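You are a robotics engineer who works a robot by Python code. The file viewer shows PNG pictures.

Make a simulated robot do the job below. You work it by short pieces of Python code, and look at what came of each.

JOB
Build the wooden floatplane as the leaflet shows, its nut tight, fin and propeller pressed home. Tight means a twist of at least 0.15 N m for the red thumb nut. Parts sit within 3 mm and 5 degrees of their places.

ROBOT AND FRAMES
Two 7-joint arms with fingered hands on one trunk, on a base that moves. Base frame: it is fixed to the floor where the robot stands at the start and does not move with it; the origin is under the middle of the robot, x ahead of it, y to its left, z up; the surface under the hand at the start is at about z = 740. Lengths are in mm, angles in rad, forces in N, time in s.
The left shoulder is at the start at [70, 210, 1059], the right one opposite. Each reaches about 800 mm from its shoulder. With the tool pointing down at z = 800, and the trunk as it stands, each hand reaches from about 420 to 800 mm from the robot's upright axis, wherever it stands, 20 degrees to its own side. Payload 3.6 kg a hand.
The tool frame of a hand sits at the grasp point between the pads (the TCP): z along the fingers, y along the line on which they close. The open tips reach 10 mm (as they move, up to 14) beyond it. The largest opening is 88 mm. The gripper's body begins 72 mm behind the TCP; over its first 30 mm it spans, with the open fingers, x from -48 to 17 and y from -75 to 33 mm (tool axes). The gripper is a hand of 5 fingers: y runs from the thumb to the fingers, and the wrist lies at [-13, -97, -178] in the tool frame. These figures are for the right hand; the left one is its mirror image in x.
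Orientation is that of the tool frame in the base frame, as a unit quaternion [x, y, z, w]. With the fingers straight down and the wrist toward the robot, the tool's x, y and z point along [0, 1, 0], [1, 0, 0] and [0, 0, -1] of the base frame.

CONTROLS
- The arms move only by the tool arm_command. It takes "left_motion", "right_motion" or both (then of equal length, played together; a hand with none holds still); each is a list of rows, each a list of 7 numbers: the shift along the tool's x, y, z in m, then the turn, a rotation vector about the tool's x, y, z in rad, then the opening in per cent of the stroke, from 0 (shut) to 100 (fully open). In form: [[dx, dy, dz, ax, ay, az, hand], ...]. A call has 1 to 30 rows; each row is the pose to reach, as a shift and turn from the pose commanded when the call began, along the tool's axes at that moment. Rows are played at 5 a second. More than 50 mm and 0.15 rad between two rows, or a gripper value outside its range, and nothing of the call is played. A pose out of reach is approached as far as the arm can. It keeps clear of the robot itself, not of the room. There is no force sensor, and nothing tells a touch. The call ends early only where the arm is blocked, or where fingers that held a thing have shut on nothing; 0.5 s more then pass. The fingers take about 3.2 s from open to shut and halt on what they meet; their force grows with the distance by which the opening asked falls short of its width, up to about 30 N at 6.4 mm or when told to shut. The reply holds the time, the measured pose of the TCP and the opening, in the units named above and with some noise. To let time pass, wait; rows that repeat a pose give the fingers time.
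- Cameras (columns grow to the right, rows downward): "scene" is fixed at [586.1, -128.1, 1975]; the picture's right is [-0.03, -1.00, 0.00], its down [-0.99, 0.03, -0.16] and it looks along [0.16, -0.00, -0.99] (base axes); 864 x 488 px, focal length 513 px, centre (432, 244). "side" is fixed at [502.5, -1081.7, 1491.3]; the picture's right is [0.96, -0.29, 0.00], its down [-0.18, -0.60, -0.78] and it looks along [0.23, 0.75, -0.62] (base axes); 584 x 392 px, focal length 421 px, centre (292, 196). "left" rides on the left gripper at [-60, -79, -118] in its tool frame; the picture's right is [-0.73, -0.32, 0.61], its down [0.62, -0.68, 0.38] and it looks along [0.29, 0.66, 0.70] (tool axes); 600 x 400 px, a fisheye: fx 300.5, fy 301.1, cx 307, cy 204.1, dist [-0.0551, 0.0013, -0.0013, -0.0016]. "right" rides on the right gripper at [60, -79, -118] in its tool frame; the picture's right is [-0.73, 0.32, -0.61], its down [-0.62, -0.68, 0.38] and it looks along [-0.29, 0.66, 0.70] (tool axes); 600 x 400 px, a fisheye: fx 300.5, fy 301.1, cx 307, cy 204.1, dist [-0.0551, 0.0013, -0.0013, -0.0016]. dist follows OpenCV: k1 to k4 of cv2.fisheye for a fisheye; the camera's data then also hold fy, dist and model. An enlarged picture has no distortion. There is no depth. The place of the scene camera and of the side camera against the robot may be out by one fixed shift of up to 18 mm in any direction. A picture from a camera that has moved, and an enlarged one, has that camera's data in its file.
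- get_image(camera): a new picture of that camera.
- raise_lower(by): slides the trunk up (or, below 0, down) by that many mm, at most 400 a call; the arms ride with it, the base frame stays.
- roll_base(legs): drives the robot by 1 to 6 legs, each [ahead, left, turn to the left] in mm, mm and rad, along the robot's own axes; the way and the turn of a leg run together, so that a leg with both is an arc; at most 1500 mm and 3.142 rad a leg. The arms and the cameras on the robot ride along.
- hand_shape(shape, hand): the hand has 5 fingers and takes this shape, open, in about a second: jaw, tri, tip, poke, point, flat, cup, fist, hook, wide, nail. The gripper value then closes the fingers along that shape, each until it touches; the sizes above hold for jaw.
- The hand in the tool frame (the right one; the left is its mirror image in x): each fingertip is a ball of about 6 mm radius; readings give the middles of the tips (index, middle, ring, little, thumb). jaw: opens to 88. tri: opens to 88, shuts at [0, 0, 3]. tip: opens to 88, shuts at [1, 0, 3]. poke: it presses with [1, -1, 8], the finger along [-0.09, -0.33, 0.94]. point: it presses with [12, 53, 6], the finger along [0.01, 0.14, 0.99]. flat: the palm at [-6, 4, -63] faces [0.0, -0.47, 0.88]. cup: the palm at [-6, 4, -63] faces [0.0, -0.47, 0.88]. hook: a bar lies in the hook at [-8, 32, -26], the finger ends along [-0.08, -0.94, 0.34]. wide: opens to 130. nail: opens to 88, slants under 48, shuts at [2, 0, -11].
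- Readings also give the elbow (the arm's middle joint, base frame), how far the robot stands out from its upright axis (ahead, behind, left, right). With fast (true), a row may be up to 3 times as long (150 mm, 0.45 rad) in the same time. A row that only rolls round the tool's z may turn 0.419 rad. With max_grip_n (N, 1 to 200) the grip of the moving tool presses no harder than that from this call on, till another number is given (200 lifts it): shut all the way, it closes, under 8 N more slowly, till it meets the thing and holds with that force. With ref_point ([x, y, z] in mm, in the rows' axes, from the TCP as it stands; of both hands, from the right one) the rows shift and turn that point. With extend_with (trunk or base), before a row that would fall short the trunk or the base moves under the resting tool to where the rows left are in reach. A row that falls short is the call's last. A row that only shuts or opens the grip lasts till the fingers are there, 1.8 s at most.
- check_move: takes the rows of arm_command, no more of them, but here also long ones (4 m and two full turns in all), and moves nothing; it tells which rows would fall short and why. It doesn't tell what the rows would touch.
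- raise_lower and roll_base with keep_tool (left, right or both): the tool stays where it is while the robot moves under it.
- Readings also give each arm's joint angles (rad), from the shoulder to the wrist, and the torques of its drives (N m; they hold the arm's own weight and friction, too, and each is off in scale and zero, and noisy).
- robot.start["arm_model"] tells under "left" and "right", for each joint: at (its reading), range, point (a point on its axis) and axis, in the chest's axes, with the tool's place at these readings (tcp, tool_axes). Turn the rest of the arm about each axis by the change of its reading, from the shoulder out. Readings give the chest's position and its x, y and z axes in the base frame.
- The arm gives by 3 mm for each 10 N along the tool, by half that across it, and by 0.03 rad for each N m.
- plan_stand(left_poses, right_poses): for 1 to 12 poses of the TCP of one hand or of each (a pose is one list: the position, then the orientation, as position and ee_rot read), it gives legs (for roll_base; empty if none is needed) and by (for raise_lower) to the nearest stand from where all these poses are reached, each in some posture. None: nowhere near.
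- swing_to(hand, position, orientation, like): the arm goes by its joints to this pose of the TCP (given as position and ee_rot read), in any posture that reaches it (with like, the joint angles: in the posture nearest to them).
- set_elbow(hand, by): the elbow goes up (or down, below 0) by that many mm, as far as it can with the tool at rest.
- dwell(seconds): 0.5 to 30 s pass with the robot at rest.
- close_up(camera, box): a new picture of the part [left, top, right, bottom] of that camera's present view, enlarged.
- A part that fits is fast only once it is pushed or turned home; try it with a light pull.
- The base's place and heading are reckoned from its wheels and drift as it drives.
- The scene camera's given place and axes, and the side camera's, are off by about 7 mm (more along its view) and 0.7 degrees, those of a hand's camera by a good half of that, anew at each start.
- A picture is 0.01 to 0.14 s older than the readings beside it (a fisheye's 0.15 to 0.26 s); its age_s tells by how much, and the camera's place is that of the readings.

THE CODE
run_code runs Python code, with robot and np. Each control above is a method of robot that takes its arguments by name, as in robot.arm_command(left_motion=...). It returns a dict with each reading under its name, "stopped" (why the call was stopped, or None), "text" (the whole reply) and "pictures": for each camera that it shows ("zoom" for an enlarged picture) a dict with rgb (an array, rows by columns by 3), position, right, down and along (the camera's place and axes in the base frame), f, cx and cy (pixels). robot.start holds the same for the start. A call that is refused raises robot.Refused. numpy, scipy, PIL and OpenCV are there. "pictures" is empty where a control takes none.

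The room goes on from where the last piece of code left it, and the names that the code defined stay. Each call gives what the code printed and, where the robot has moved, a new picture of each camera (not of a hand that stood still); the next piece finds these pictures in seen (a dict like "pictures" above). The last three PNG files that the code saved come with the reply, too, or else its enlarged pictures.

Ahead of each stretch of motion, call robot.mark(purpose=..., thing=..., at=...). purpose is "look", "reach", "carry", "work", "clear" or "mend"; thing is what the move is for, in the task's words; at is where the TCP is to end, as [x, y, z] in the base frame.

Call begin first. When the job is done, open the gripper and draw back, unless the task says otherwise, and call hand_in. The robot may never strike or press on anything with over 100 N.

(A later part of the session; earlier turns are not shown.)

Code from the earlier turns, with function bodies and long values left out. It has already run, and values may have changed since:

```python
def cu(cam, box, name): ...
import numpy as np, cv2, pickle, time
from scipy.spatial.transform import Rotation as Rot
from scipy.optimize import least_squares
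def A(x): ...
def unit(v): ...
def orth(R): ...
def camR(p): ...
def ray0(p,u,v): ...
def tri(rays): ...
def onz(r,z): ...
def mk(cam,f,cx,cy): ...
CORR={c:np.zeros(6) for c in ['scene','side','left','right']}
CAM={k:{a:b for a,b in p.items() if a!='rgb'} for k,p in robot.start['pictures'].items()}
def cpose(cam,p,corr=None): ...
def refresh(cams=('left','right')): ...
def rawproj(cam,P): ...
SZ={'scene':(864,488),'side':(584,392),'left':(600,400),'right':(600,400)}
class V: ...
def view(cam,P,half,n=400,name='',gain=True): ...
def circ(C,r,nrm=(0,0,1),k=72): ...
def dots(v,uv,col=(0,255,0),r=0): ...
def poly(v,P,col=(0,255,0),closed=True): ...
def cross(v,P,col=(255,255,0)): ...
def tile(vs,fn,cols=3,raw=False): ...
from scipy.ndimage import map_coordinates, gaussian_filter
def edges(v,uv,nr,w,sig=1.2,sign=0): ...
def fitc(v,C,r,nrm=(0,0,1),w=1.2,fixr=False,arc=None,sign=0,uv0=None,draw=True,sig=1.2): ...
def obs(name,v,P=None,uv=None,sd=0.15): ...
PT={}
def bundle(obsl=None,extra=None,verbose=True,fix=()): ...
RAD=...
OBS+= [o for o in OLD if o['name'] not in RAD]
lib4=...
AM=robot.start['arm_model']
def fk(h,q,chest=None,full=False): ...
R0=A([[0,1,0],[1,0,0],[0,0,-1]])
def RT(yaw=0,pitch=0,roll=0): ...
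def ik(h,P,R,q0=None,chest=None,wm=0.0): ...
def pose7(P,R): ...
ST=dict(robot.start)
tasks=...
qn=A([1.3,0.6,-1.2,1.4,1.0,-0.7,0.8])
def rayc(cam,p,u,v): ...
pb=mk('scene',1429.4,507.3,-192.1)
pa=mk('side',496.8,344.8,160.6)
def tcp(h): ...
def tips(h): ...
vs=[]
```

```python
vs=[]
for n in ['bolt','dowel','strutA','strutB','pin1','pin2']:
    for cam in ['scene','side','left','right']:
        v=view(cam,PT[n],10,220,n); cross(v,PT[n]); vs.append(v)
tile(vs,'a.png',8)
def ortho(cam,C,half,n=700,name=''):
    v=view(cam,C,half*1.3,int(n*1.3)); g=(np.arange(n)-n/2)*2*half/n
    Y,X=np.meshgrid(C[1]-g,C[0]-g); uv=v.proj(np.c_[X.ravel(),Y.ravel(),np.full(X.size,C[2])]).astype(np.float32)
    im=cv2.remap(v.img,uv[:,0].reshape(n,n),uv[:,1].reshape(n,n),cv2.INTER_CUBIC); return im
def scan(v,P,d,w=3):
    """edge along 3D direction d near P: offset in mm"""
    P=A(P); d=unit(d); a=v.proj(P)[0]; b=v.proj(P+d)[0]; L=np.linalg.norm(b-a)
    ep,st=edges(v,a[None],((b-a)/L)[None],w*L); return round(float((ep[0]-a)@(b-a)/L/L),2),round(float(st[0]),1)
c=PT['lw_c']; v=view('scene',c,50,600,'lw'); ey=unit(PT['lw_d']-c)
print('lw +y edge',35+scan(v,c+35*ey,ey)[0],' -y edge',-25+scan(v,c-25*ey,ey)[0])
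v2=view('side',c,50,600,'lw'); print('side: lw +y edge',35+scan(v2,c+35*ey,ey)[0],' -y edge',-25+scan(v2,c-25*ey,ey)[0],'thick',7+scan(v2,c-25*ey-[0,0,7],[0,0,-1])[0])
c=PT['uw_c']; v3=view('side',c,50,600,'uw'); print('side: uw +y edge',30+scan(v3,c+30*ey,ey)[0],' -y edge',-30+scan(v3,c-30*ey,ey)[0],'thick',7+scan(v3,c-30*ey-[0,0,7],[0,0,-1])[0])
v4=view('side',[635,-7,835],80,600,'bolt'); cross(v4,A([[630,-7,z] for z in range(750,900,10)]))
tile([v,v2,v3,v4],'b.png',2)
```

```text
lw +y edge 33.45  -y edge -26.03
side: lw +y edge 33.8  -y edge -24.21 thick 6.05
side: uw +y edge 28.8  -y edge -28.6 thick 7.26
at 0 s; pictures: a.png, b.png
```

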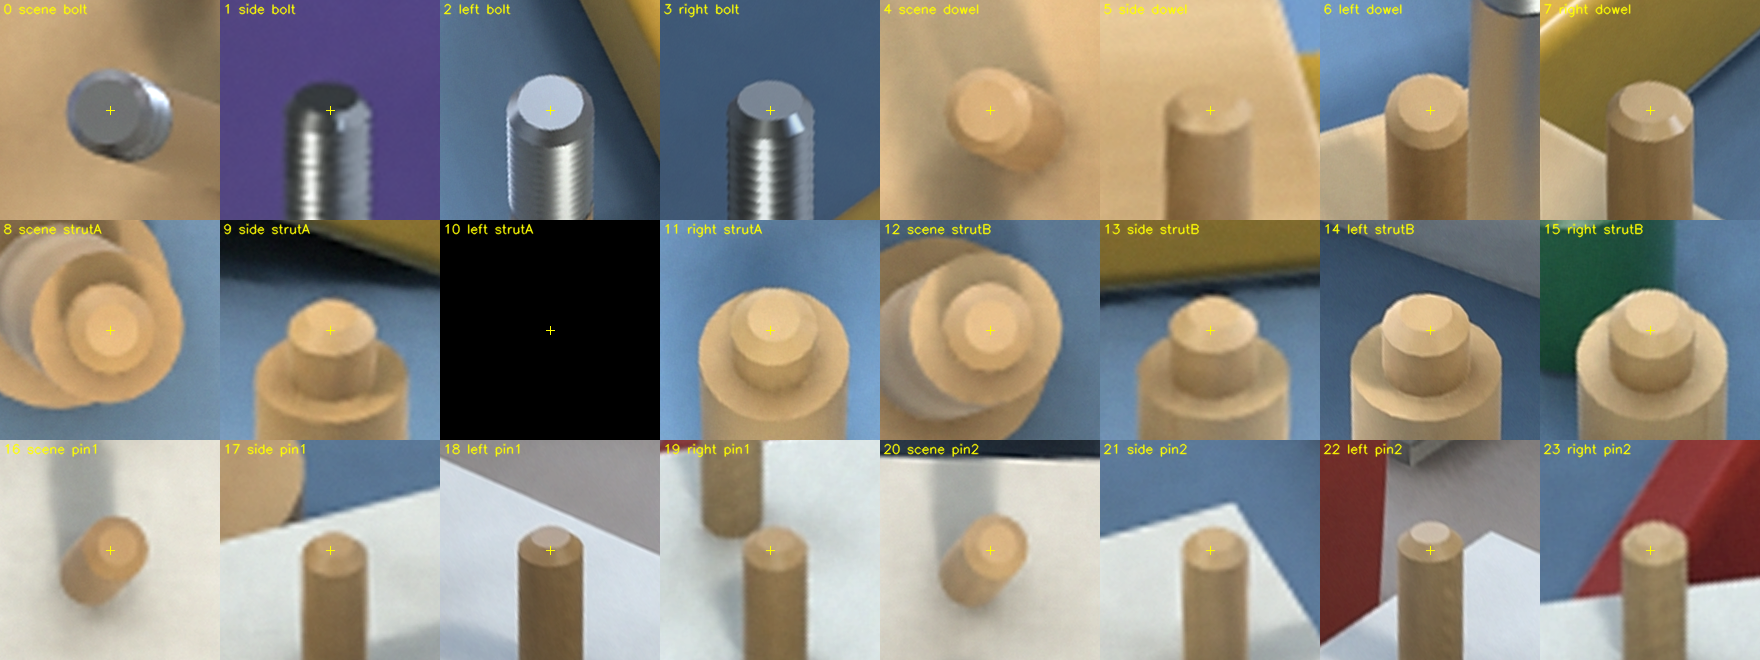

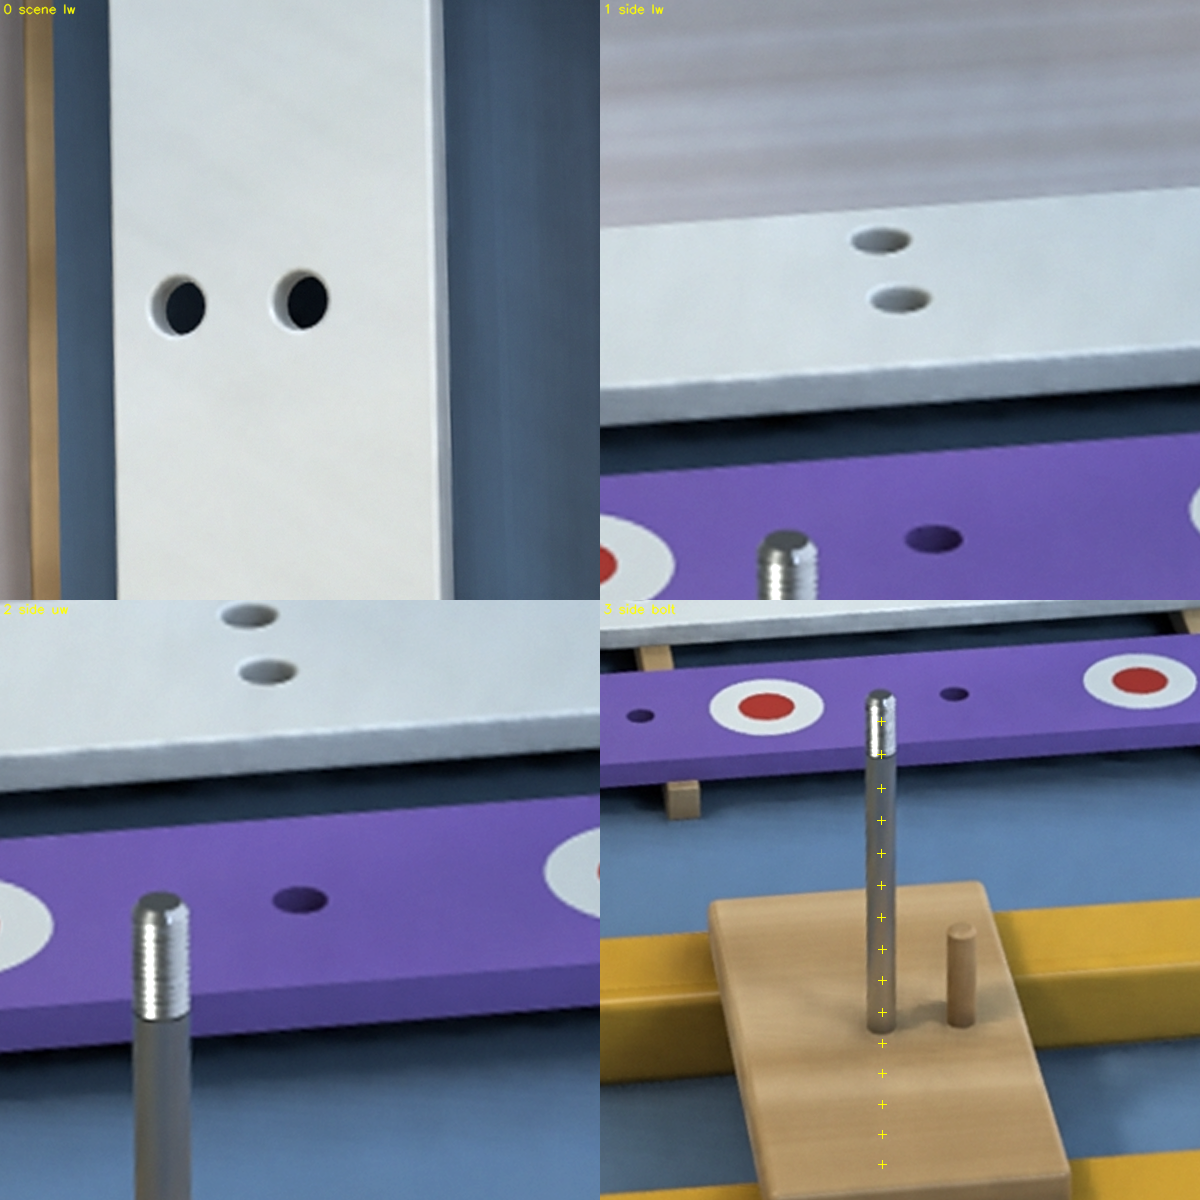

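```python
lib5=r'''
LOG=[]
def upd(r,show=True):
    ST.update({k:v for k,v in r.items() if k not in('pictures',)})
    refresh()
    LOG.append(dict(st={k:v for k,v in ST.items() if k not in('pictures','arm_model')},cam={c:dict(CAM[c]) for c in('left','right')}))
    if r.get('stopped'): print('STOPPED:',r['stopped'])
    if show=='all': print(r['text'])
    return r
def survey(cams,names,fn='s.png',w=1.5,tol=0.3,add=True,sd=0.1):
    vs=[]
    for cam in cams:
        for n in names:
            r=RAD[n]; uv=rawproj(cam,PT[n])[0]; W,H=SZ[cam]
            if not(8<uv[0]<W-8 and 8<uv[1]<H-8): continue
            v=view(cam,PT[n],r+6,170,n)
            try: C,rr,e=fitc(v,PT[n],r,w=w,sig=2.2)
            except Exception as ex: continue
            ok=abs(rr-r)<tol and e<0.1
            v.name+=f' {rr} {e}'; cv2.putText(v.ov,('ok %.2f'%np.linalg.norm(C-PT[n])) if ok else 'REJ',(3,165),0,.45,(0,255,0) if ok else (255,0,0),1); vs.append(v)
            if ok and add: obs(n,v,C,sd=sd); OBS[-1]['ep']=EPOCH; OBS[-1]['log']=len(LOG)
    if vs: tile(vs,fn,9)
    return vs
'''
exec(lib5); EPOCH=0
RAD.update(nut=4.15,tp1=3.68,tp2=3.68,spacer=4.65,fus_bolt=4.72,fus_dow=4.72,cockpit=12.65,uw_c=4.62,uw_f=4.42,lw_c=4.8,lw_d=4.8,lw_f=4.6,lw_n=4.6,bolt=3.0,dowel=3.0)
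OBS[:]=[o for o in OBS if o['name'] not in('bolt','dowel','strutA','strutB','pin1','pin2')]
PT['bolt']=PT['bolt']+[0,0,1.2]; PT['dowel']=PT['dowel']+[0,0,0.9]
survey(['scene','side','left','right'],['bolt','dowel'],'a.png',w=0.6)
bundle(verbose=['bolt','dowel'])
upd(robot.start)
robot.mark(purpose='reach',thing='lower wing',at=[717,112,1027])
r=upd(robot.roll_base(legs=[[160,0,0]]),'all')
print(CAM['left']['position'],CAM['right']['position'])
```

```text
scene [ 8.92 -0.68  6.32] [  0.8  -3.5 -12.1] +- [4.24 4.9  7.39] [4.2 4.  4. ]
side [-0.11 -3.16 -1.21] [-2.6 -4.   2.1] +- [5.61 5.46 8.73] [4.  4.  4.1]
left [ 1.06 -0.72  3.37] [ 7.6 -3.2 -2.4] +- [3.   2.97 3.02] [4. 4. 4.]
right [ 0.35  0.   -3.94] [-3.3 -5.7  0.9] +- [2.79 2.96 2.78] [4.1 4.  3.9]
bolt       [631.05  -6.48 896.34] [3.5 3.3 4. ] sc0.03 si0.01 le0.03 ri0.01
dowel      [653.02  -6.23 823.2 ] [3.8 3.4 4.5] sc0.05 si0.05 le0.15 ri0.07
median res 0.027 max 0.15 dowel left
clock: 1.9
left_position: [709.1, 111.5, 1026.6]
left_ee_rot: [0.707, 0.707, -0.002, -0.002]
left_width: 87.7
left_shape: jaw
left_fingertips: [[-5.2, 49.0, 3.2], [8.9, 49.9, 2.9], [23.2, 50.0, -0.9], [35.5, 47.7, -16.2], [0.5, -50.6, 1.4]]
left_joint angles: [1.979, 0.651, -1.63, 1.768, 1.344, -1.414, 1.143]
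left_joint torques: [14.28, -0.23, 6.15, 0.21, -0.4, 0.13, -0.03]
left_elbow: [461.1, 371.1, 1162.3]
right_position: [601.5, -306.5, 1050.2]
right_ee_rot: [0.707, 0.707, 0.0, -0.002]
right_width: 87.7
right_shape: jaw
right_fingertips: [[4.4, 48.7, 2.3], [-8.9, 50.6, 3.0], [-22.9, 50.0, 0.0], [-37.0, 47.3, -15.7], [-0.2, -49.8, 1.1]]
right_joint angles: [0.023, 2.162, 0.257, 2.112, 1.801, -0.963, 0.731]
right_joint torques: [6.39, 7.98, 5.12, -2.93, -0.26, 0.4, 0.16]
right_elbow: [245.2, -459.5, 1237.4]
trunk travel left (down, up): [-595.0, 345.0]
robot x, y, heading: [149.6, 0.8, 0.0]
stands out: [623.0, 267.0, 437.0, 540.0]
chest position: [154.2, 0.4, 1058.9]
chest axes: [[1.0, -0.0005, -0.0035], [0.0005, 1.0, 0.0006], [0.0035, -0.0006, 1.0]]
[ 628.8   51.6 1143.8] [ 522.1 -248.1 1166.3]
at 2 s; pictures: scene, right, left, side, a.png
```

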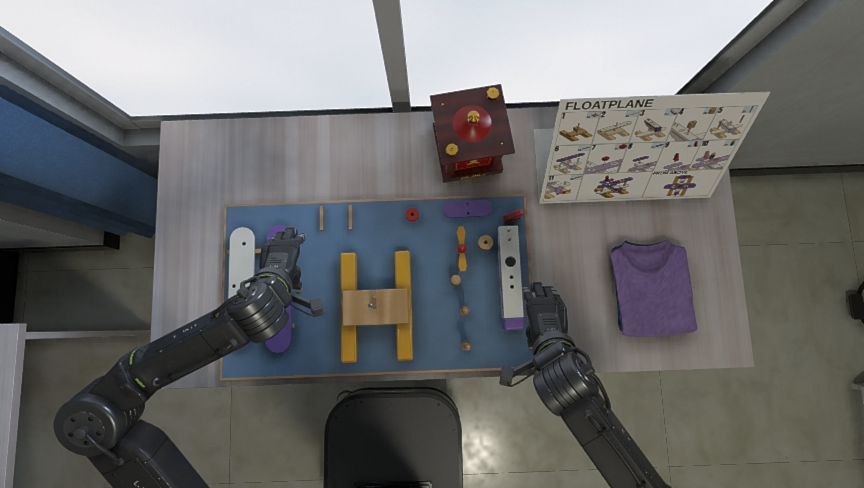

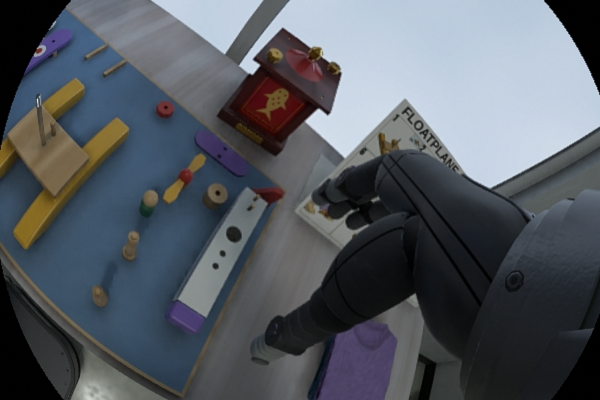

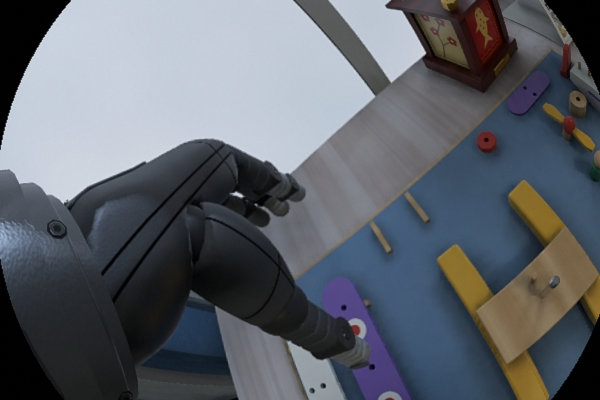

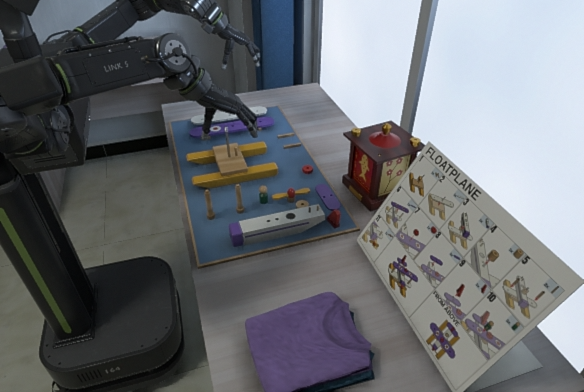

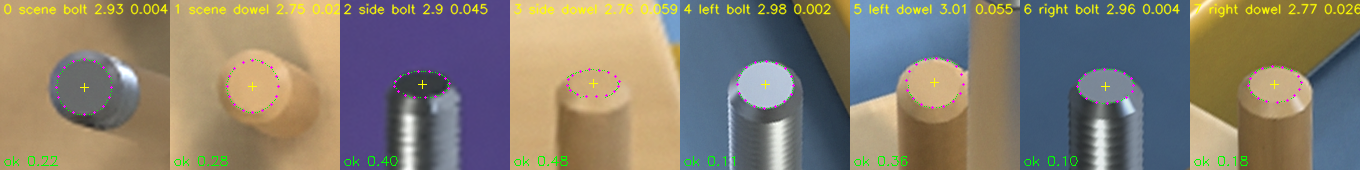

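```python
lib6=r'''
POSE_SD=(0.15,0.0004)
def pkey(o): return (o['cam'],)+tuple(np.round(o['p']['position'],2))+tuple(np.round(o['p']['right'],5))
PERT={}
def bundle(obsl=None,extra=None,verbose=True,psd=None):
    psd=psd or POSE_SD
    ob=OBS if obsl is None else obsl
    cnt={}
    for o in ob: cnt.setdefault(o['name'],[]).append(o)
    names=[n for n in cnt if len(set(pkey(o) for o in cnt[n]))>=2]; ob=[o for o in ob if o['name'] in names]
    cams=['scene','side','left','right']
    keys=[None]+list(dict.fromkeys(pkey(o) for o in ob if o['cam'] in('left','right')))
    ki=np.array([keys.index(pkey(o)) if o['cam'] in('left','right') else 0 for o in ob])
    eps=[EPOCH]+sorted(set(o.get('ep',0) for o in ob)-{EPOCH})
    ei=np.array([eps.index(o.get('ep',0)) if o['cam'] in('left','right') else 0 for o in ob])
    X0=[]
    for n in names:
        rs=[]
        for o in cnt[n]:
            c,R=cpose(o['cam'],o['p']); rs.append((c,R@o['d']))
        X0.append(tri(rs)[0])
    ci=np.array([cams.index(o['cam']) for o in ob]); pi=np.array([names.index(o['name']) for o in ob])
    Rg=A([camR(o['p']) for o in ob]); og=A([o['p']['position'] for o in ob]); D=A([o['d'] for o in ob]); sd=A([o['sd'] for o in ob])
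    e1=np.cross(D,[0,1,0]); e1/=np.linalg.norm(e1,axis=1)[:,None]; e2=np.cross(D,e1)
    pri=A([[14,14,14,.012,.012,.012]]*2+[[4,4,4,.007,.007,.007]]*2); pp=A([psd[0]]*3+[psd[1]]*3); pe=A([4,4,.006])
    nX=3*len(names); nK=6*(len(keys)-1); nE=3*(len(eps)-1)
    def res(x,raw=False,rob=True):
        c=x[:24].reshape(4,6); X=x[24:24+nX].reshape(-1,3); K=np.r_[np.zeros(6),x[24+nX:24+nX+nK]].reshape(-1,6); E=np.r_[np.zeros(3),x[24+nX+nK:]].reshape(-1,3)
        Y=X[pi].copy(); e=E[ei]; Y[:,0]+=e[:,0]-e[:,2]*X[pi][:,1]; Y[:,1]+=e[:,1]+e[:,2]*X[pi][:,0]
        cc=c[ci]+K[ki]
        q=np.einsum('nji,nj->ni',Rg,Y-og)-cc[:,:3]
        q=np.einsum('nji,nj->ni',Rot.from_rotvec(cc[:,3:]).as_matrix(),q)
        r=np.c_[(q*e1).sum(1),(q*e2).sum(1)]
        if raw: return r
        r=(r/sd[:,None]).ravel()
        if rob: r=np.sign(r)*np.sqrt(9*np.log1p(r*r/9))
        ex=[] if extra is None else extra(dict(zip(names,X)))
        return np.r_[r,(c/pri).ravel(),(K[1:]/pp).ravel(),(E[1:]/pe).ravel(),ex]
    x0=np.r_[np.concatenate([CORR[c] for c in cams]),np.ravel(X0),np.zeros(nK+nE)]
    xs=np.r_[pri.ravel(),np.ones(nX)*5,np.tile(pp,len(keys)-1),np.tile(pe,len(eps)-1)]
    s=least_squares(lambda x:res(x,rob=False),x0,x_scale=xs,max_nfev=8)
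    s=least_squares(res,s.x,x_scale=xs,max_nfev=20)
    sg=np.sqrt(np.diag(np.linalg.inv(s.jac.T@s.jac)))
    for i,c in enumerate(cams):
        CORR[c]=s.x[6*i:6*i+6]
        if verbose: print(c,CORR[c][:3].round(2),(CORR[c][3:]*1000).round(1),'+-',sg[6*i:6*i+3].round(2),(sg[6*i+3:6*i+6]*1000).round(1))
    r=np.linalg.norm(res(s.x,True),axis=1)
    for o,e in zip(ob,r): o['res']=e
    for i,n in enumerate(names):
        PT[n]=s.x[24+3*i:27+3*i]
        if verbose is True or (verbose and n in verbose): print(f'{n:10s}',PT[n].round(2),sg[24+3*i:27+3*i].round(1),' '.join(f"{ob[j]['cam'][:2]}{r[j]:.2f}" for j in np.where(pi==i)[0]))
    K=s.x[24+nX:24+nX+nK].reshape(-1,6); PERT.clear(); PERT.update(zip(keys[1:],K))
    if verbose:
        print('median res',np.median(r).round(3),'max',r.max().round(2),ob[r.argmax()]['name'],ob[r.argmax()]['cam'],'cost',round(2*s.cost,1),'n',2*len(ob))
        print('epochs',s.x[24+nX+nK:].round(4),'pose pert rms',np.sqrt((K[:,:3]**2).mean()).round(3),(1000*np.sqrt((K[:,3:]**2).mean())).round(2))
def priors(X):
    r=[]
    d=lambda a,b:np.linalg.norm(X[a]-X[b])
    r+=[(d('lw_f','lw_n')-200)/.2,(d('uw_f','uw_c')-100)/.15]
    r+=[(X['lw_f'][2]-X['lw_n'][2])/.15,(X['uw_f'][2]-X['uw_c'][2])/.1,(X['fus_bolt'][2]-X['cockpit'][2])/.1]
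    return r
'''
exec(lib6); EPOCH=1
RAD['dowel']=2.8
OBS[:]=[o for o in OBS if not(o['name']=='dowel' and o['cam']=='left')]
survey(['left','right'],list(RAD),'a.png',w=2.5)
bundle(psd=(0.5,0.002))
```

```text
numpy/_core/fromnumeric.py:3860: RuntimeWarning: Mean of empty slice.
  return _methods._mean(a, axis=axis, dtype=dtype,
numpy/_core/_methods.py:144: RuntimeWarning: invalid value encountered in scalar divide
  ret = ret.dtype.type(ret / rcount)
scene [ 8.91 -6.73  6.4 ] [ -4.5  -3.6 -10.9] +- [4.21 3.78 7.2 ] [2.9 4.  4. ]
side [ 2.65 -1.67 -2.12] [-3.5 -6.4  6.8] +- [5.07 5.5  8.57] [3.9 3.6 3.4]
left [ 1.12 -0.08  3.38] [ 4.1 -0.4 -1.4] +- [2.99 2.95 3.03] [3.5 3.7 4. ]
right [ 0.46  0.15 -4.28] [-6.8 -8.  -0.3] +- [2.8  2.92 2.78] [3.6 3.7 4. ]
nut        [852.46 -92.43 759.8 ] [3.9 3.5 4.8] sc0.02 si0.03 ri0.02 le0.01 le0.04 ri0.01
tp1        [ 854.56 -228.12  750.33] [3.9 3.5 4.9] sc0.06 si0.03 ri0.02 le0.03 le0.06 ri0.01
tp2        [ 876.54 -227.24  750.22] [4.  3.6 4.9] sc0.02 si0.01 ri0.02 le0.02 le0.01 ri0.01
spacer     [ 778.31 -265.65  773.43] [3.5 3.5 4.7] sc0.03 si0.02 ri0.01 le0.08 le0.02 ri0.02
fus_bolt   [ 671.2  -320.5   789.99] [3.2 3.6 4.6] sc0.01 si0.03 ri0.02 le0.05 ri0.02
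fus_dow    [ 693.22 -320.13  789.83] [3.2 3.6 4.6] sc0.02 si0.02 ri0.02 le0.05 ri0.02
cockpit    [ 729.23 -319.54  789.66] [3.3 3.6 4.6] sc0.03 si0.04 ri0.01 le0.03 ri0.01
uw_c       [682.2  223.08 765.22] [3.5 4.5 4.9] sc0.01 si0.03 ri0.05 le0.03 le0.03 ri0.02
uw_f       [782.26 224.72 764.73] [3.8 4.6 5. ] sc0.06 si0.05 ri0.02 le0.02 le0.02 ri0.02
lw_c       [688.17 307.17 764.61] [3.6 5.1 5. ] sc0.02 si0.04 ri0.06 le0.05
lw_d       [687.77 329.18 764.65] [3.7 5.2 5.1] sc0.03 si0.02 ri0.01 le0.04
lw_f       [788.26 308.84 764.11] [4.  5.2 5.1] sc0.08 si0.13 ri0.06 ri0.02
lw_n       [588.14 305.51 765.23] [3.5 5.1 5. ] sc0.01 si0.03 ri0.02
bolt       [631.54  -5.95 894.37] [3.  3.2 3.9] sc0.01 si0.01 le0.05 ri0.03 ri0.04
dowel      [653.21  -5.56 820.8 ] [3.1 3.3 4.3] sc0.02 si0.05 ri0.01 le0.07
median res 0.023 max 0.13 lw_f side cost 20.4 n 150
epochs [-1.734 -0.754  0.001] pose pert rms 0.172 0.72
at 2 s; pictures: a.png
```

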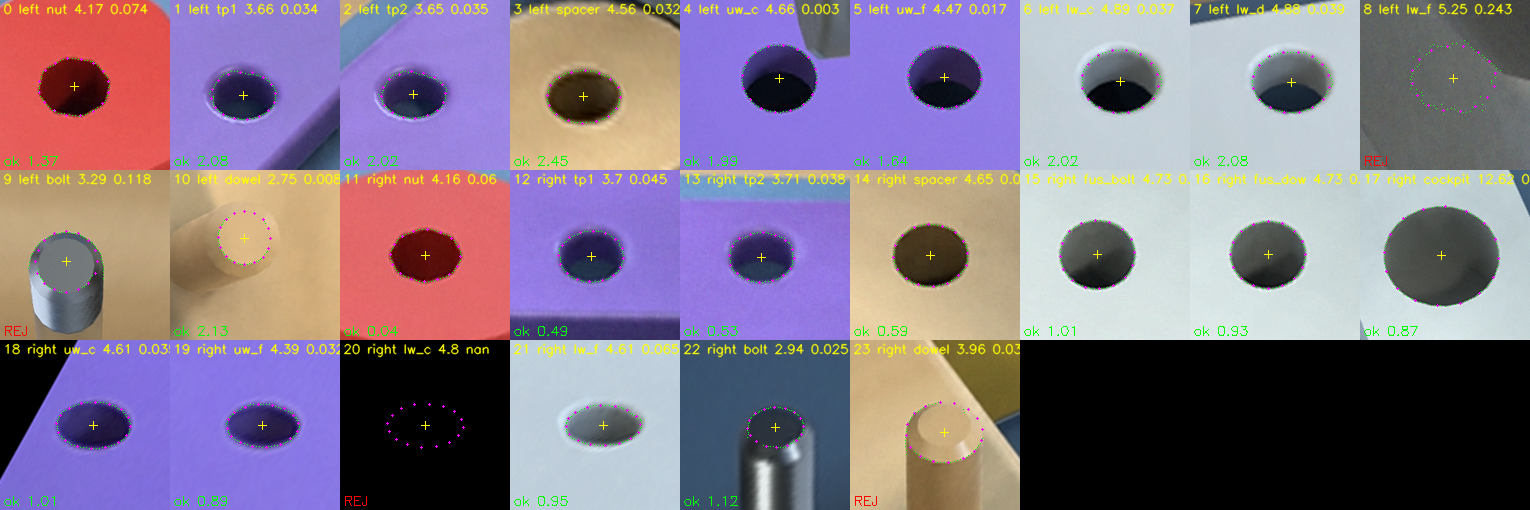

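```python
for L in LOG:
    for h in ['left','right']:
        P=A(L['st'][h+'_position']); R=Rot.from_quat(L['st'][h+'_ee_rot']).as_matrix(); c=L['cam'][h]
        print(h,L['st'][h+'_ee_rot'],R.T@(c['position']-P),(Rot.from_matrix(R.T@camR(c)).as_rotvec()).round(4).tolist())
for h in ['left','right']: print(h,Rot.from_matrix(camR(LOG[1]['cam'][h])@camR(LOG[0]['cam'][h]).T).as_rotvec()*1000)
for k,v in PERT.items(): print(k[:4],v[:3],v[3:]*1000)
bundle(psd=(0.05,0.0001),verbose=['bolt'],extra=priors)
bundle(psd=(0.3,0.0015),extra=priors)
```

```text
left [0.706, 0.708, 0.0, 0.0] [ -60.073  -80.37  -117.   ] [-0.6851, -0.7952, -2.3748]
right [0.707, 0.707, 0.0, -0.001] [  60.167  -79.167 -118.203] [-0.6886, 0.7967, 2.3738]
left [0.707, 0.707, -0.002, -0.002] [ -59.9    -80.962 -116.744] [-0.689, -0.798, -2.3743]
right [0.707, 0.707, 0.0, -0.002] [  58.728  -79.728 -115.709] [-0.687, 0.7959, 2.3753]
left [ 1.754  2.61  -1.534]
right [ 2.755  2.421 -0.579]
('right', np.float64(370.6), np.float64(-247.3), np.float64(1167.4)) [-0.142  0.253  0.122] [-0.052 -1.4    0.037]
('left', np.float64(477.1), np.float64(51.7), np.float64(1144.1)) [-0.003  0.029  0.282] [-0.696 -0.056  0.896]
('left', np.float64(628.8), np.float64(51.6), np.float64(1143.8)) [ 0.02  -0.03  -0.229] [ 1.027  0.025 -1.009]
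('right', np.float64(522.1), np.float64(-248.1), np.float64(1166.3)) [ 0.149 -0.251 -0.189] [-0.504  0.748 -0.064]
scene [11.04 -8.41  6.56] [ -7.4  -6.6 -10.1] +- [4.15 3.01 2.83] [1.1 3.9 4. ]
side [ 0.48 -1.21  0.78] [-2.8 -6.4  6.9] +- [4.59 4.56 3.3 ] [3.7 3.2 2.7]
left [0.58 0.37 2.93] [2.1 0.4 0.2] +- [2.79 2.8  2.79] [2.7 3.1 3.8]
right [-0.34  0.63 -4.47] [-6.9 -9.9 -0.1] +- [2.76 2.73 2.75] [2.7 3.1 3.8]
bolt       [630.18  -4.7  893.92] [2.8 3.  2.8] sc0.10 si0.14 le0.08 ri0.26 ri0.22
median res 0.081 max 0.28 tp1 left cost 127.9 n 150
epochs [-0.89  -1.297  0.001] pose pert rms 0.039 0.08
scene [ 9.53 -3.83  6.02] [ -0.8  -4.4 -10.8] +- [4.19 3.09 2.84] [1.5 4.  4. ]
side [ 1.09 -1.58 -1.37] [-2.1 -4.   3.7] +- [4.63 4.6  3.31] [3.8 3.3 2.8]
left [ 0.84 -0.2   3.17] [ 6.7 -3.  -2.4] +- [2.8  2.81 2.8 ] [3.  3.3 3.9]
right [ 0.15  0.17 -4.11] [-3.8 -6.   0.8] +- [2.76 2.74 2.76] [2.9 3.3 3.9]
nut        [853.89 -92.15 761.48] [2.8 3.4 2.8] sc0.02 si0.03 ri0.02 le0.01 le0.04 ri0.02
tp1        [ 856.01 -227.74  752.02] [2.8 3.4 2.8] sc0.05 si0.03 ri0.03 le0.03 le0.06 ri0.02
tp2        [ 877.98 -226.85  752.  ] [2.8 3.5 2.8] sc0.01 si0.02 ri0.03 le0.03 le0.01 ri0.01
spacer     [ 779.73 -265.26  774.8 ] [2.8 3.3 2.8] sc0.03 si0.02 ri0.00 le0.08 le0.03 ri0.02
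fus_bolt   [ 672.64 -320.09  790.9 ] [2.9 3.2 2.9] sc0.02 si0.03 ri0.04 le0.06 ri0.04
fus_dow    [ 694.63 -319.72  790.86] [2.9 3.2 2.9] sc0.02 si0.02 ri0.03 le0.05 ri0.02
cockpit    [ 730.61 -319.12  790.86] [2.9 3.2 2.9] sc0.02 si0.06 ri0.01 le0.03 ri0.03
uw_c       [683.75 223.27 766.13] [3.1 3.3 3.1] sc0.01 si0.04 ri0.04 le0.03 le0.02 ri0.02
uw_f       [783.74 224.87 766.12] [3.1 3.3 3.1] sc0.07 si0.06 ri0.04 le0.04 le0.03 ri0.02
lw_c       [689.71 307.34 765.56] [3.3 3.3 3.3] sc0.02 si0.04 ri0.05 le0.04
lw_d       [689.31 329.35 765.59] [3.3 3.3 3.3] sc0.03 si0.02 ri0.02 le0.05
lw_f       [789.72 308.94 765.56] [3.3 3.4 3.3] sc0.05 si0.14 ri0.09 ri0.03
lw_n       [589.75 305.76 765.67] [3.3 3.2 3.3] sc0.04 si0.02 ri0.06
bolt       [632.59  -5.81 895.06] [2.8 3.  2.8] sc0.04 si0.03 le0.08 ri0.07 ri0.11
dowel      [654.54  -5.36 821.62] [2.8 3.1 2.8] sc0.03 si0.05 ri0.01 le0.06
median res 0.029 max 0.14 lw_f side cost 32.8 n 150
epochs [-1.892 -0.78   0.001] pose pert rms 0.26 0.73
at 2 s; pictures: none, as the robot has not moved
```

```python
lib7=r'''
from scipy.spatial.transform import Slerp
MNT={}
def mount():
    for h in ['left','right']:
        ts=[];rs=[]
        for L in LOG:
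            P=A(L['st'][h+'_position']); R=Rot.from_quat(L['st'][h+'_ee_rot']).as_matrix(); c=L['cam'][h]
            ts.append(R.T@(c['position']-P)); rs.append(R.T@camR(c))
        s=1 if h=='right' else -1
        MNT[h]=((np.sum(ts,0)+6*A([60*s,-79,-118]))/(len(ts)+6),Rot.from_matrix(rs).mean().as_matrix())
def meas(h):
    """TCP pose: mean of the reading and of the camera's reported pose"""
    mount(); P,R=tcp(h); c=CAM[h]; R2=camR(c)@MNT[h][1].T; Rm=Rot.from_matrix([R,R2]).mean().as_matrix()
    return (P+c['position']-Rm@MNT[h][0])/2,Rm
def path(P0,R0_,g0,wps,v=40,w=0.13,blend=40,ease=True,vend=None):
    """wps: list of (P,R,g); returns list of (P,R,g) rows"""
    N=[(A(P0),R0_,g0)]
    for p in wps: N.append((N[-1][0] if p[0] is None else A(p[0]),N[-1][1] if p[1] is None else p[1],N[-1][2] if p[2] is None else p[2]))
    U=[];PP=[]
    L=[np.linalg.norm(N[i+1][0]-N[i][0]) for i in range(len(N)-1)]
    lin=lambda u:(lambda i:N[i][0]+(N[i+1][0]-N[i][0])*(u-i))(min(int(u),len(N)-2))
    U=np.linspace(0,len(N)-1,400*(len(N)-1)+1); PP=A([lin(u) for u in U])
    for i in range(1,len(N)-1):
        b=blend[i-1] if np.ndim(blend) else blend
        a=min(.5,b/max(L[i-1],1e-6)); c=min(.5,b/max(L[i],1e-6))
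        if b<=0: continue
        k=(U>i-a)&(U<i+c); t=np.where(U[k]<i,.5*(U[k]-(i-a))/a,.5+.5*(U[k]-i)/c)[:,None]
        PP[k]=(1-t)**2*lin(i-a)+2*t*(1-t)*N[i][0]+t**2*lin(i+c)
    sl=Slerp(np.arange(len(N)),Rot.from_matrix([n[1] for n in N])); RR=sl(U)
    vv=np.interp(U[:-1],np.arange(len(N)-1).repeat(2)+np.tile([.001,.999],len(N)-1),np.repeat(v,2)) if np.ndim(v) else v
    dt=np.maximum(np.linalg.norm(np.diff(PP,axis=0),axis=1)/vv,(RR[1:]*RR[:-1].inv()).magnitude()/w)+1e-7
    T=np.r_[0,np.cumsum(dt)]
    n=max(1,int(np.ceil(T[-1]-1e-3)))
    wt=np.ones(n)
    if ease and T[-1]>1.2:
        n=int(np.ceil(T[-1]+1.3)); wt=np.ones(n); wt[0]=.55; wt[-1]=.35; wt[-2]=.8
    ts=np.cumsum(wt)/wt.sum()*T[-1]; us=np.clip(np.interp(ts,T,U),0,len(N)-1)
    return [(A([np.interp(u,U,PP[:,k]) for k in range(3)]),sl(u).as_matrix(),float(np.interp(u,np.arange(len(N)),[n_[2] for n_ in N]))) for u in us]
def torows(h,pl):
    P,R,g=CMD[h]
    return [[float(x) for x in np.r_[R.T@(p-P)/1000,Rot.from_matrix(R.T@r).as_rotvec(),np.clip(gg,0,100)]] for p,r,gg in pl]
def plan(h,wps,**k): return path(*CMD[h],wps,**k)
def ypr(R):
    yaw=np.degrees(np.arctan2(R[1,1],R[0,1])); e=Rot.from_matrix(RT(yaw).T@R).as_rotvec(); return A([yaw,np.degrees(e[0]),np.degrees(e[1])])
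def report(h):
    P,R=meas(h); print(h,'at',P.round(1),'ypr',ypr(R).round(2),'w',ST[h+'_width'],'| meas-cmd',(P-CMD[h][0]).round(1),(Rot.from_matrix(R@CMD[h][1].T).as_rotvec()*1000).round(0),'\n   q',ST[h+'_joint angles'],'elbow',ST[h+'_elbow'],'tq',ST[h+'_joint torques'],'chest',ST['chest position'],'t',ST['clock'])
def play(check=False,quiet=False,**kw):
    pl={h:kw.pop(h) for h in('left','right') if h in kw}; n=max(len(p) for p in pl.values())
    for h in pl: pl[h]=pl[h]+[pl[h][-1]]*(n-len(pl[h]))
    args={h+'_motion':torows(h,pl[h]) for h in pl}
    if check:
        r=robot.check_move(**args); print(n,'rows:',r['text']); return r
    r=upd(robot.arm_command(**args,**kw))
    extra={k:v for k,v in r.items() if k not in robot.start}
    if extra: print('EXTRA',extra)
    for h in pl:
        CMD[h]=pl[h][-1]
        if not quiet: report(h)
    return r
def sync(h): CMD[h]=(*meas(h),CMD[h][2])
def G(mm): return mm/88*100
def Z(z): return A([0,0,z])
'''
exec(lib7)
CMD={h:(*meas(h),100.) for h in('left','right')}
for h in CMD: report(h)
ex=unit(PT['lw_f']-PT['lw_n']); ex[2]=0; ey=np.cross([0,0,1],ex); yaw_lw=np.degrees(np.arctan2(ey[1],ey[0]))
Pg=PT['lw_c']+5*ey-30*ex
print(Pg,yaw_lw)
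pl=plan('left',[(Pg+Z(90),RT(yaw_lw-8),G(76)),(Pg+Z(30),RT(yaw_lw),G(74))])
r=play(check=True,left=pl)
```

```text
left at [ 708.4  111.6 1026.2] ypr [0.02 0.28 0.03] w 87.7 | meas-cmd [0. 0. 0.] [0. 0. 0.] 
   q [1.979, 0.651, -1.63, 1.768, 1.344, -1.414, 1.143] elbow [461.1, 371.1, 1162.3] tq [14.28, -0.23, 6.15, 0.21, -0.4, 0.13, -0.03] chest [154.2, 0.4, 1058.9] t 1.9
right at [ 601.2 -307.1 1049.2] ypr [-0.01  0.18  0.18] w 87.7 | meas-cmd [0. 0. 0.] [0. 0. 0.] 
   q [0.023, 2.162, 0.257, 2.112, 1.801, -0.963, 0.731] elbow [245.2, -459.5, 1237.4] tq [6.39, 7.98, 5.12, -2.93, -0.26, 0.4, 0.16] chest [154.2, 0.4, 1058.9] t 1.9
[659.638 311.862 765.563] 90.91271816786805
14 rows: every row is in reach
left fingertips at the last pose, as now bent (base frame): [[662.0, 361.0, 795.0], [648.0, 362.0, 794.0], [634.0, 362.0, 797.0], [621.0, 360.0, 813.0], [659.0, 262.0, 796.0]]
at 2 s; pictures: scene, side
```

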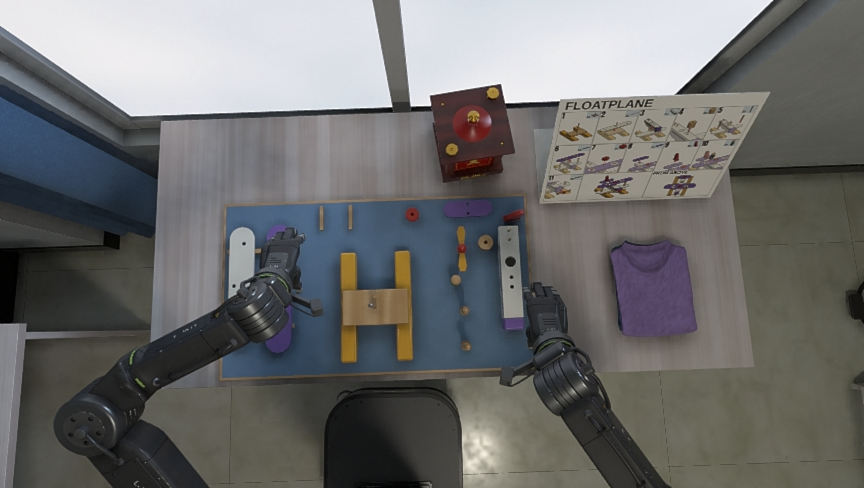

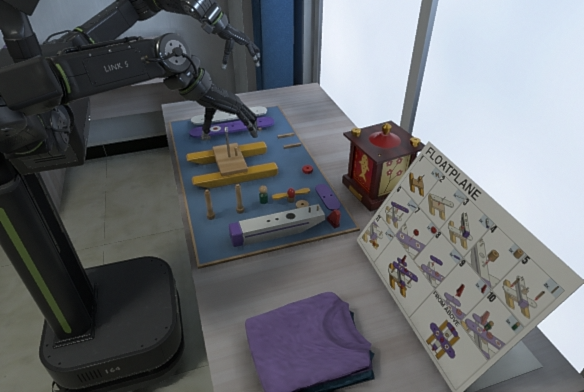

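```python
robot.mark(purpose='reach',thing='lower wing',at=[float(x) for x in Pg])
r=upd(robot.raise_lower(by=60,keep_tool='both'))
for h in CMD: report(h); sync(h)
pl=plan('left',[(Pg+Z(90),RT(yaw_lw-8),G(76)),(Pg+Z(30),RT(yaw_lw),G(74))])
r=play(left=pl)
print(ST['left_fingertips'])
survey(['left','right'],list(RAD),'a.png',w=2.5);
```

```text
left at [ 706.6  111.8 1026.8] ypr [0.   0.1  0.08] w 87.7 | meas-cmd [-1.7  0.2  0.7] [ 1. -3. -0.] 
   q [1.887, 0.677, -1.691, 1.852, 1.223, -1.335, 1.232] elbow [465.5, 376.6, 1194.7] tq [13.28, -0.14, 5.84, 0.5, -0.43, 0.22, -0.06] chest [153.3, -1.0, 1119.1] t 3.4
right at [ 598.9 -307.9 1048.5] ypr [0.02 0.13 0.11] w 87.7 | meas-cmd [-2.3 -0.8 -0.7] [-1. -1.  0.] 
   q [-0.035, 2.124, 0.157, 2.215, 1.592, -0.848, 0.874] elbow [255.0, -469.2, 1281.0] tq [5.93, 8.21, 5.29, -2.5, -0.27, 0.48, 0.13] chest [153.3, -1.0, 1119.1] t 3.4
EXTRA {"left joints allow a turn about the tool's z of": [1.92, -0.524]}
left at [658.5 313.5 798.7] ypr [90.85  0.26  0.28] w 72.4 | meas-cmd [-1.2  1.7  3.1] [-5.  5. -1.] 
   q [1.843, 0.592, -2.461, 1.646, 1.407, -1.375, 2.63] elbow [480.4, 366.9, 1168.0] tq [14.84, -0.48, 3.84, 0.42, -0.19, -0.49, -0.12] chest [152.4, 0.4, 1118.1] t 7.3
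[[-5.5, 43.4, 2.6], [8.9, 42.4, 3.1], [22.8, 43.8, 0.3], [36.0, 42.5, -13.4], [-1.2, -43.9, 1.8]]
at 7 s; pictures: scene, left, side, a.png
```

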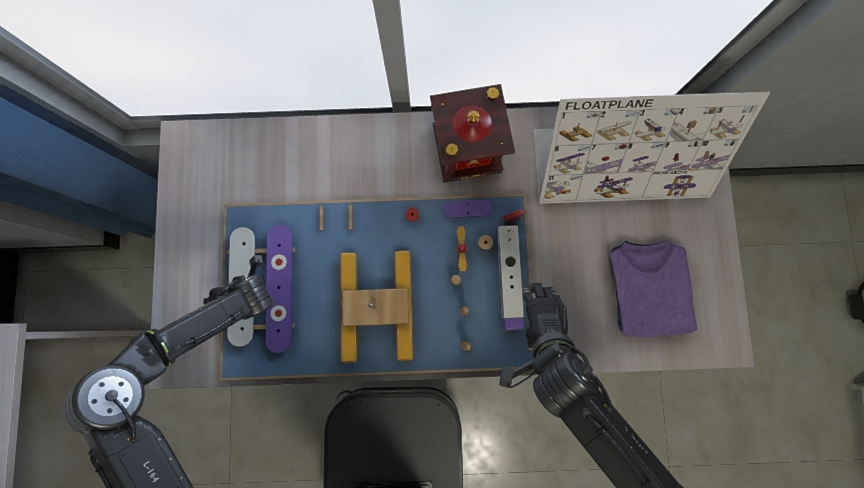

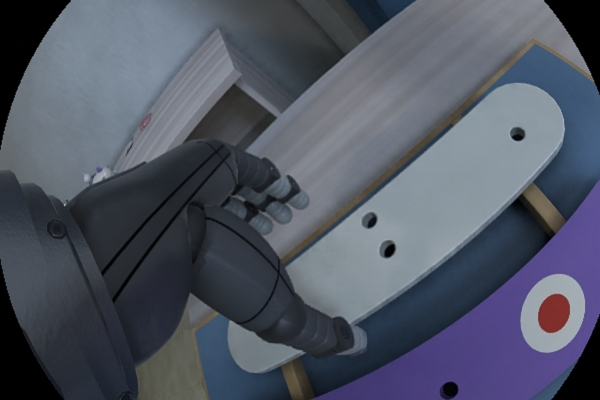

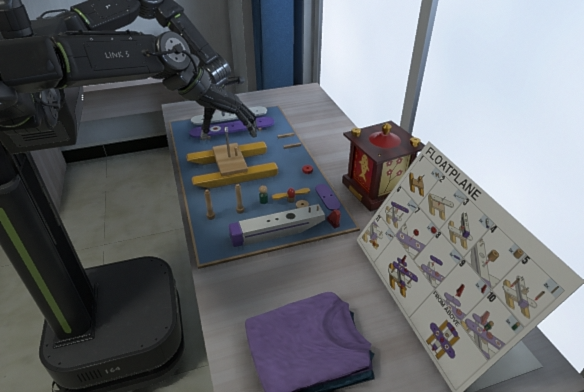

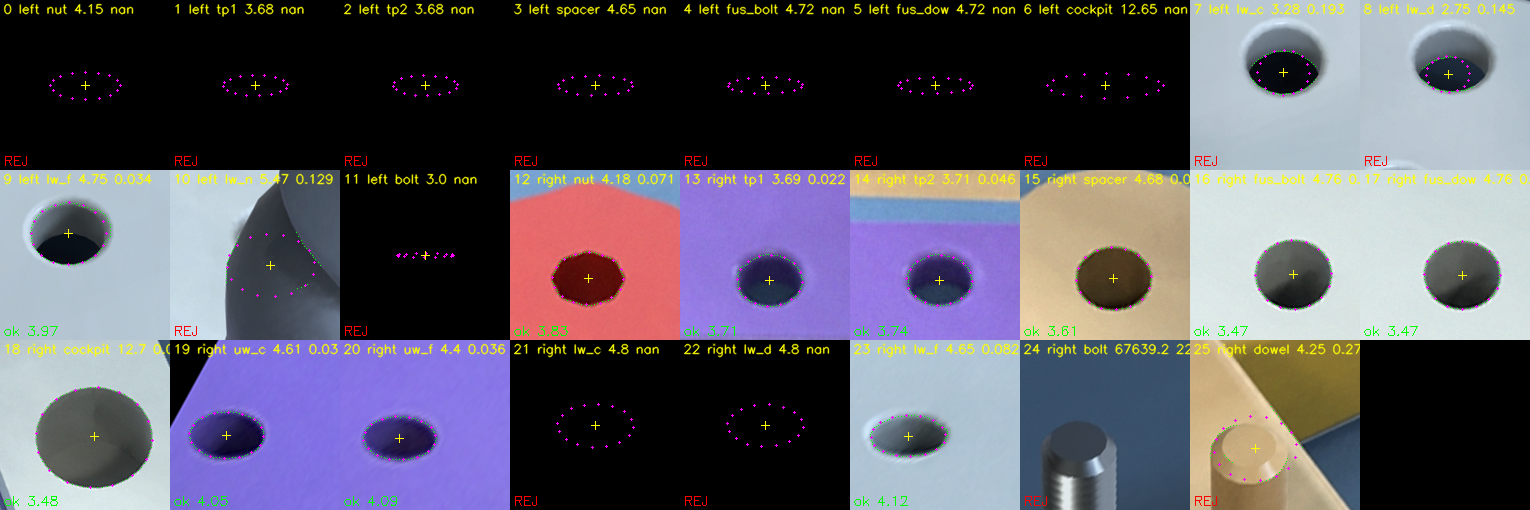

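```python
lib8=r'''
import warnings; warnings.filterwarnings('ignore')
FIX={}
def pk(cam,p): return (cam,)+tuple(np.round(p['position'],2))+tuple(np.round(p['right'],5))
def cpose(cam,p,corr=None):
    c=CORR[cam] if corr is None else corr
    if corr is None and cam in('left','right'):
        k=pk(cam,p)
        if k in FIX: return FIX[k]
        if k in PERT: c=c+PERT[k]
    R=camR(p); return A(p['position'])+R@c[:3], R@Rot.from_rotvec(c[3:]).as_matrix()
def resect(cam,items=None,psd=(2,0.0025),verbose=True):
    """items: list of (world point, camera-frame direction, sd)"""
    p=CAM[cam]; k=pk(cam,p)
    if items is None: items=[(PT[o['name']],o['d'],o['sd']) for o in OBS if pkey(o)==k]
    X=A([i[0] for i in items]); D=A([i[1] for i in items]); sd=A([i[2] for i in items])
    def f(x):
        o,R=cpose(cam,p,CORR[cam]+x); return np.r_[(np.cross((X-o)@R,D)/sd[:,None]).ravel(),x[:3]/psd[0],x[3:]/psd[1]]
    s=least_squares(f,np.zeros(6),x_scale=[1,1,1,.002,.002,.002]); FIX[k]=cpose(cam,p,CORR[cam]+s.x)
    if verbose: print('resect',cam,'shift',(camR(p)@s.x[:3]).round(2),'rot',(camR(p)@s.x[3:]*1000).round(1),'res',(np.linalg.norm(s.fun[:-6].reshape(-1,3),axis=1)*sd).round(2))
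    return FIX[k]
def tmatch(v,C,r,nrm=(0,0,1),rng=6):
    """coarse search of a circle outline; returns pixel of centre"""
    im=gaussian_filter(v.img.astype(float),(2,2,0)); gy,gx=np.gradient(im,axis=(0,1))
    uv=v.proj(circ(C,r,nrm,48)); t=np.roll(uv,-1,0)-np.roll(uv,1,0); nr=np.c_[t[:,1],-t[:,0]]; nr/=np.linalg.norm(nr,axis=1)[:,None]
    ppm=v.f/np.linalg.norm(A(C)-v.pose()[0]); g=np.arange(-rng*ppm,rng*ppm,1.5); DX,DY=np.meshgrid(g,g)
    x=np.clip(np.round(uv[None,:,0]+DX.ravel()[:,None]).astype(int),0,v.n-1); y=np.clip(np.round(uv[None,:,1]+DY.ravel()[:,None]).astype(int),0,v.n-1)
    s=np.linalg.norm(gx[y,x]*nr[None,:,0,None]+gy[y,x]*nr[None,:,1,None],axis=-1); sc=np.log(s+0.5).mean(1); j=sc.argmax()
    return v.proj(C)[0]+[DX.ravel()[j],DY.ravel()[j]]
def survey(cams,names,fn='s.png',w=0.7,tol=0.3,add=True,sd=0.1,rng=5):
    vs=[]
    for cam in cams:
        for n in names:
            r=RAD[n]; uv=rawproj(cam,PT[n])[0]; W,H=SZ[cam]; o,R=cpose(cam,CAM[cam])
            if not(8<uv[0]<W-8 and 8<uv[1]<H-8) or unit(PT[n]-o)@R[:,2]<0.45: continue
            v=view(cam,PT[n],r+rng+2,170,n)
            try: C,rr,e=fitc(v,PT[n],r,w=w,sig=2,uv0=tmatch(v,PT[n],r,rng=rng))
            except Exception as ex: continue
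            ok=abs(rr-r)<tol and e<0.1
            v.name+=f' {rr} {e}'; cv2.putText(v.ov,('ok %.2f'%np.linalg.norm(C-PT[n])) if ok else 'REJ',(3,165),0,.45,(0,255,0) if ok else (255,0,0),1); vs.append(v); v.C=C; v.ok=ok
            if ok and add:
                OBS[:]=[o for o in OBS if not(o['name']==n and pkey(o)==pk(cam,v.p))]
                obs(n,v,C,sd=sd); OBS[-1]['ep']=EPOCH; OBS[-1]['log']=len(LOG)
    if vs and fn: tile(vs,fn,9)
    return vs
'''
exec(lib8)
PT['uw_n']=2*PT['uw_c']-PT['uw_f']; RAD['uw_n']=4.42
PT['uw_rf']=PT['uw_c']+.6*(PT['uw_f']-PT['uw_c']); PT['uw_rn']=PT['uw_c']-.6*(PT['uw_f']-PT['uw_c']); RAD['uw_rf']=RAD['uw_rn']=8.8
v1=survey(['scene','side'],['uw_n','uw_rf','uw_rn'],None,tol=.5)
v2=survey(['left','right'],list(RAD),None,tol=.5)
tile(v1+v2,'a.png',9)
POSE_SD=(1.3,0.002)
bundle(extra=priors)
for L in LOG:
    print(L['st']['robot x, y, heading'],L['st']['chest position'],L['st']['chest axes'])
    for h in ['left','right']: print('   ',h,L['cam'][h]['position'],cpose(h,L['cam'][h])[0],cpose(h,L['cam'][h])[0]-cpose(h,L['cam'][h],CORR[h])[0])
```

```text
scene [ 8.04 -1.47  5.33] [  0.3  -4.5 -11.7] +- [2.96 2.25 2.86] [1.4 2.6 3.7]
side [ 0.03 -1.49 -0.72] [-1.  -4.3  2.5] +- [4.58 3.7  2.44] [2.4 2.9 2.5]
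left [0.25 1.62 2.71] [ 7.  -4.  -2.9] +- [1.95 1.66 2.15] [2.7 2.4 3.2]
right [-1.06 -0.86 -4.65] [-2.5 -5.4  1.4] +- [2.09 1.85 2.42] [2.6 2.5 3.2]
nut        [852.75 -90.42 762.14] [1.5 1.6 2.8] sc0.02 si0.04 ri0.01 le0.01 le0.04 ri0.02 ri0.01
tp1        [ 855.02 -226.01  752.57] [1.8 1.6 2.8] sc0.06 si0.03 ri0.03 le0.04 le0.05 ri0.01 ri0.02
tp2        [ 877.   -225.11  752.58] [1.8 1.7 2.8] sc0.02 si0.01 ri0.02 le0.02 le0.01 ri0.01 ri0.00
spacer     [ 778.76 -263.61  775.22] [1.9 1.5 2.8] sc0.02 si0.02 ri0.02 le0.08 le0.02 ri0.01 ri0.01
fus_bolt   [ 671.69 -318.54  791.15] [2.1 1.3 2.9] sc0.02 si0.04 ri0.01 le0.05 ri0.02 ri0.01
fus_dow    [ 693.7  -318.16  791.12] [2.1 1.3 2.9] sc0.02 si0.03 ri0.01 le0.05 ri0.02 ri0.01
cockpit    [ 729.68 -317.53  791.15] [2.1 1.4 2.9] sc0.02 si0.04 ri0.01 le0.03 ri0.01 ri0.01
uw_c       [682.28 224.7  767.  ] [1.2 1.3 2.9] sc0.02 si0.01 ri0.06 le0.03 le0.03 ri0.02 ri0.04
uw_f       [782.27 226.43 767.  ] [1.2 1.4 2.9] sc0.07 si0.06 ri0.02 le0.02 le0.02 ri0.02 ri0.01
lw_c       [688.15 308.73 766.5 ] [1.3 1.3 2.9] sc0.04 si0.04 ri0.06 le0.03 le0.05
lw_d       [687.75 330.72 766.53] [1.4 1.3 3. ] sc0.03 si0.02 ri0.01 le0.04 le0.01
lw_f       [788.17 310.44 766.52] [1.4 1.4 3. ] sc0.08 si0.12 ri0.09 ri0.01 ri0.04 le0.03
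lw_n       [588.22 307.   766.55] [1.3 1.3 2.9] sc0.01 si0.03 ri0.03
bolt       [631.25  -4.27 895.5 ] [1.3 1.2 2.8] sc0.02 si0.02 le0.05 ri0.02 ri0.01 ri0.02
dowel      [653.26  -3.84 822.12] [1.3 1.2 2.8] sc0.00 si0.05 ri0.01 le0.06 ri0.02
uw_n       [582.23 224.01 763.55] [1.2 1.3 2.9] sc0.07 si0.07
uw_rf      [742.27 225.54 767.86] [1.2 1.4 2.9] sc0.05 si4.48 le0.03
uw_rn      [622.38 223.63 767.28] [1.2 1.3 2.9] sc0.05 si0.05
median res 0.023 max 4.48 uw_rf side cost 75.4 n 194
epochs [-0.908 -0.261  0.001] pose pert rms 0.723 0.65
[1.6, -1.0, 0.001] [2.7, -1.0, 1058.6] [[1.0, 0.0, -0.0024], [0.0, 1.0, 0.0006], [0.0024, -0.0006, 1.0]]
    left [ 477.1   51.7 1144.1] [ 478.501   53.612 1141.143] [ 0.811  0.297 -0.294]
    right [ 370.6 -247.3 1167.4] [ 367.067 -244.915 1169.751] [-0.715 -0.269 -0.572]
[149.6, 0.8, 0.0] [154.2, 0.4, 1058.9] [[1.0, -0.0005, -0.0035], [0.0005, 1.0, 0.0006], [0.0035, -0.0006, 1.0]]
    left [ 628.8   51.6 1143.8] [ 628.936   53.012 1142.023] [-0.45  -0.207  0.884]
    right [ 522.1 -248.1 1166.3] [ 518.058 -245.73  1170.116] [-1.233 -0.278  0.879]
[149.5, 0.8, 0.0] [153.3, -1.0, 1119.1] [[1.0, -0.0005, -0.0023], [0.0005, 1.0, 0.0006], [0.0023, -0.0006, 1.0]]
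    left [ 627.5   51.9 1143.8] [ 628.091   53.52  1141.141] [0. 0. 0.]
    right [ 519.6 -249.  1166.6] [ 516.789 -246.355 1169.537] [0. 0. 0.]
[149.5, 0.8, 0.0] [152.4, 0.4, 1118.1] [[1.0, -0.0005, -0.0025], [0.0005, 1.0, 0.0004], [0.0024, -0.0004, 1.0]]
    left [720.5 236.1 915. ] [718.776 236.359 911.479] [-0.083 -0.302 -0.868]
    right [ 519.7 -248.8 1167.1] [ 518.541 -245.327 1170.037] [1.652 0.826 0.001]
at 7 s; pictures: a.png
```

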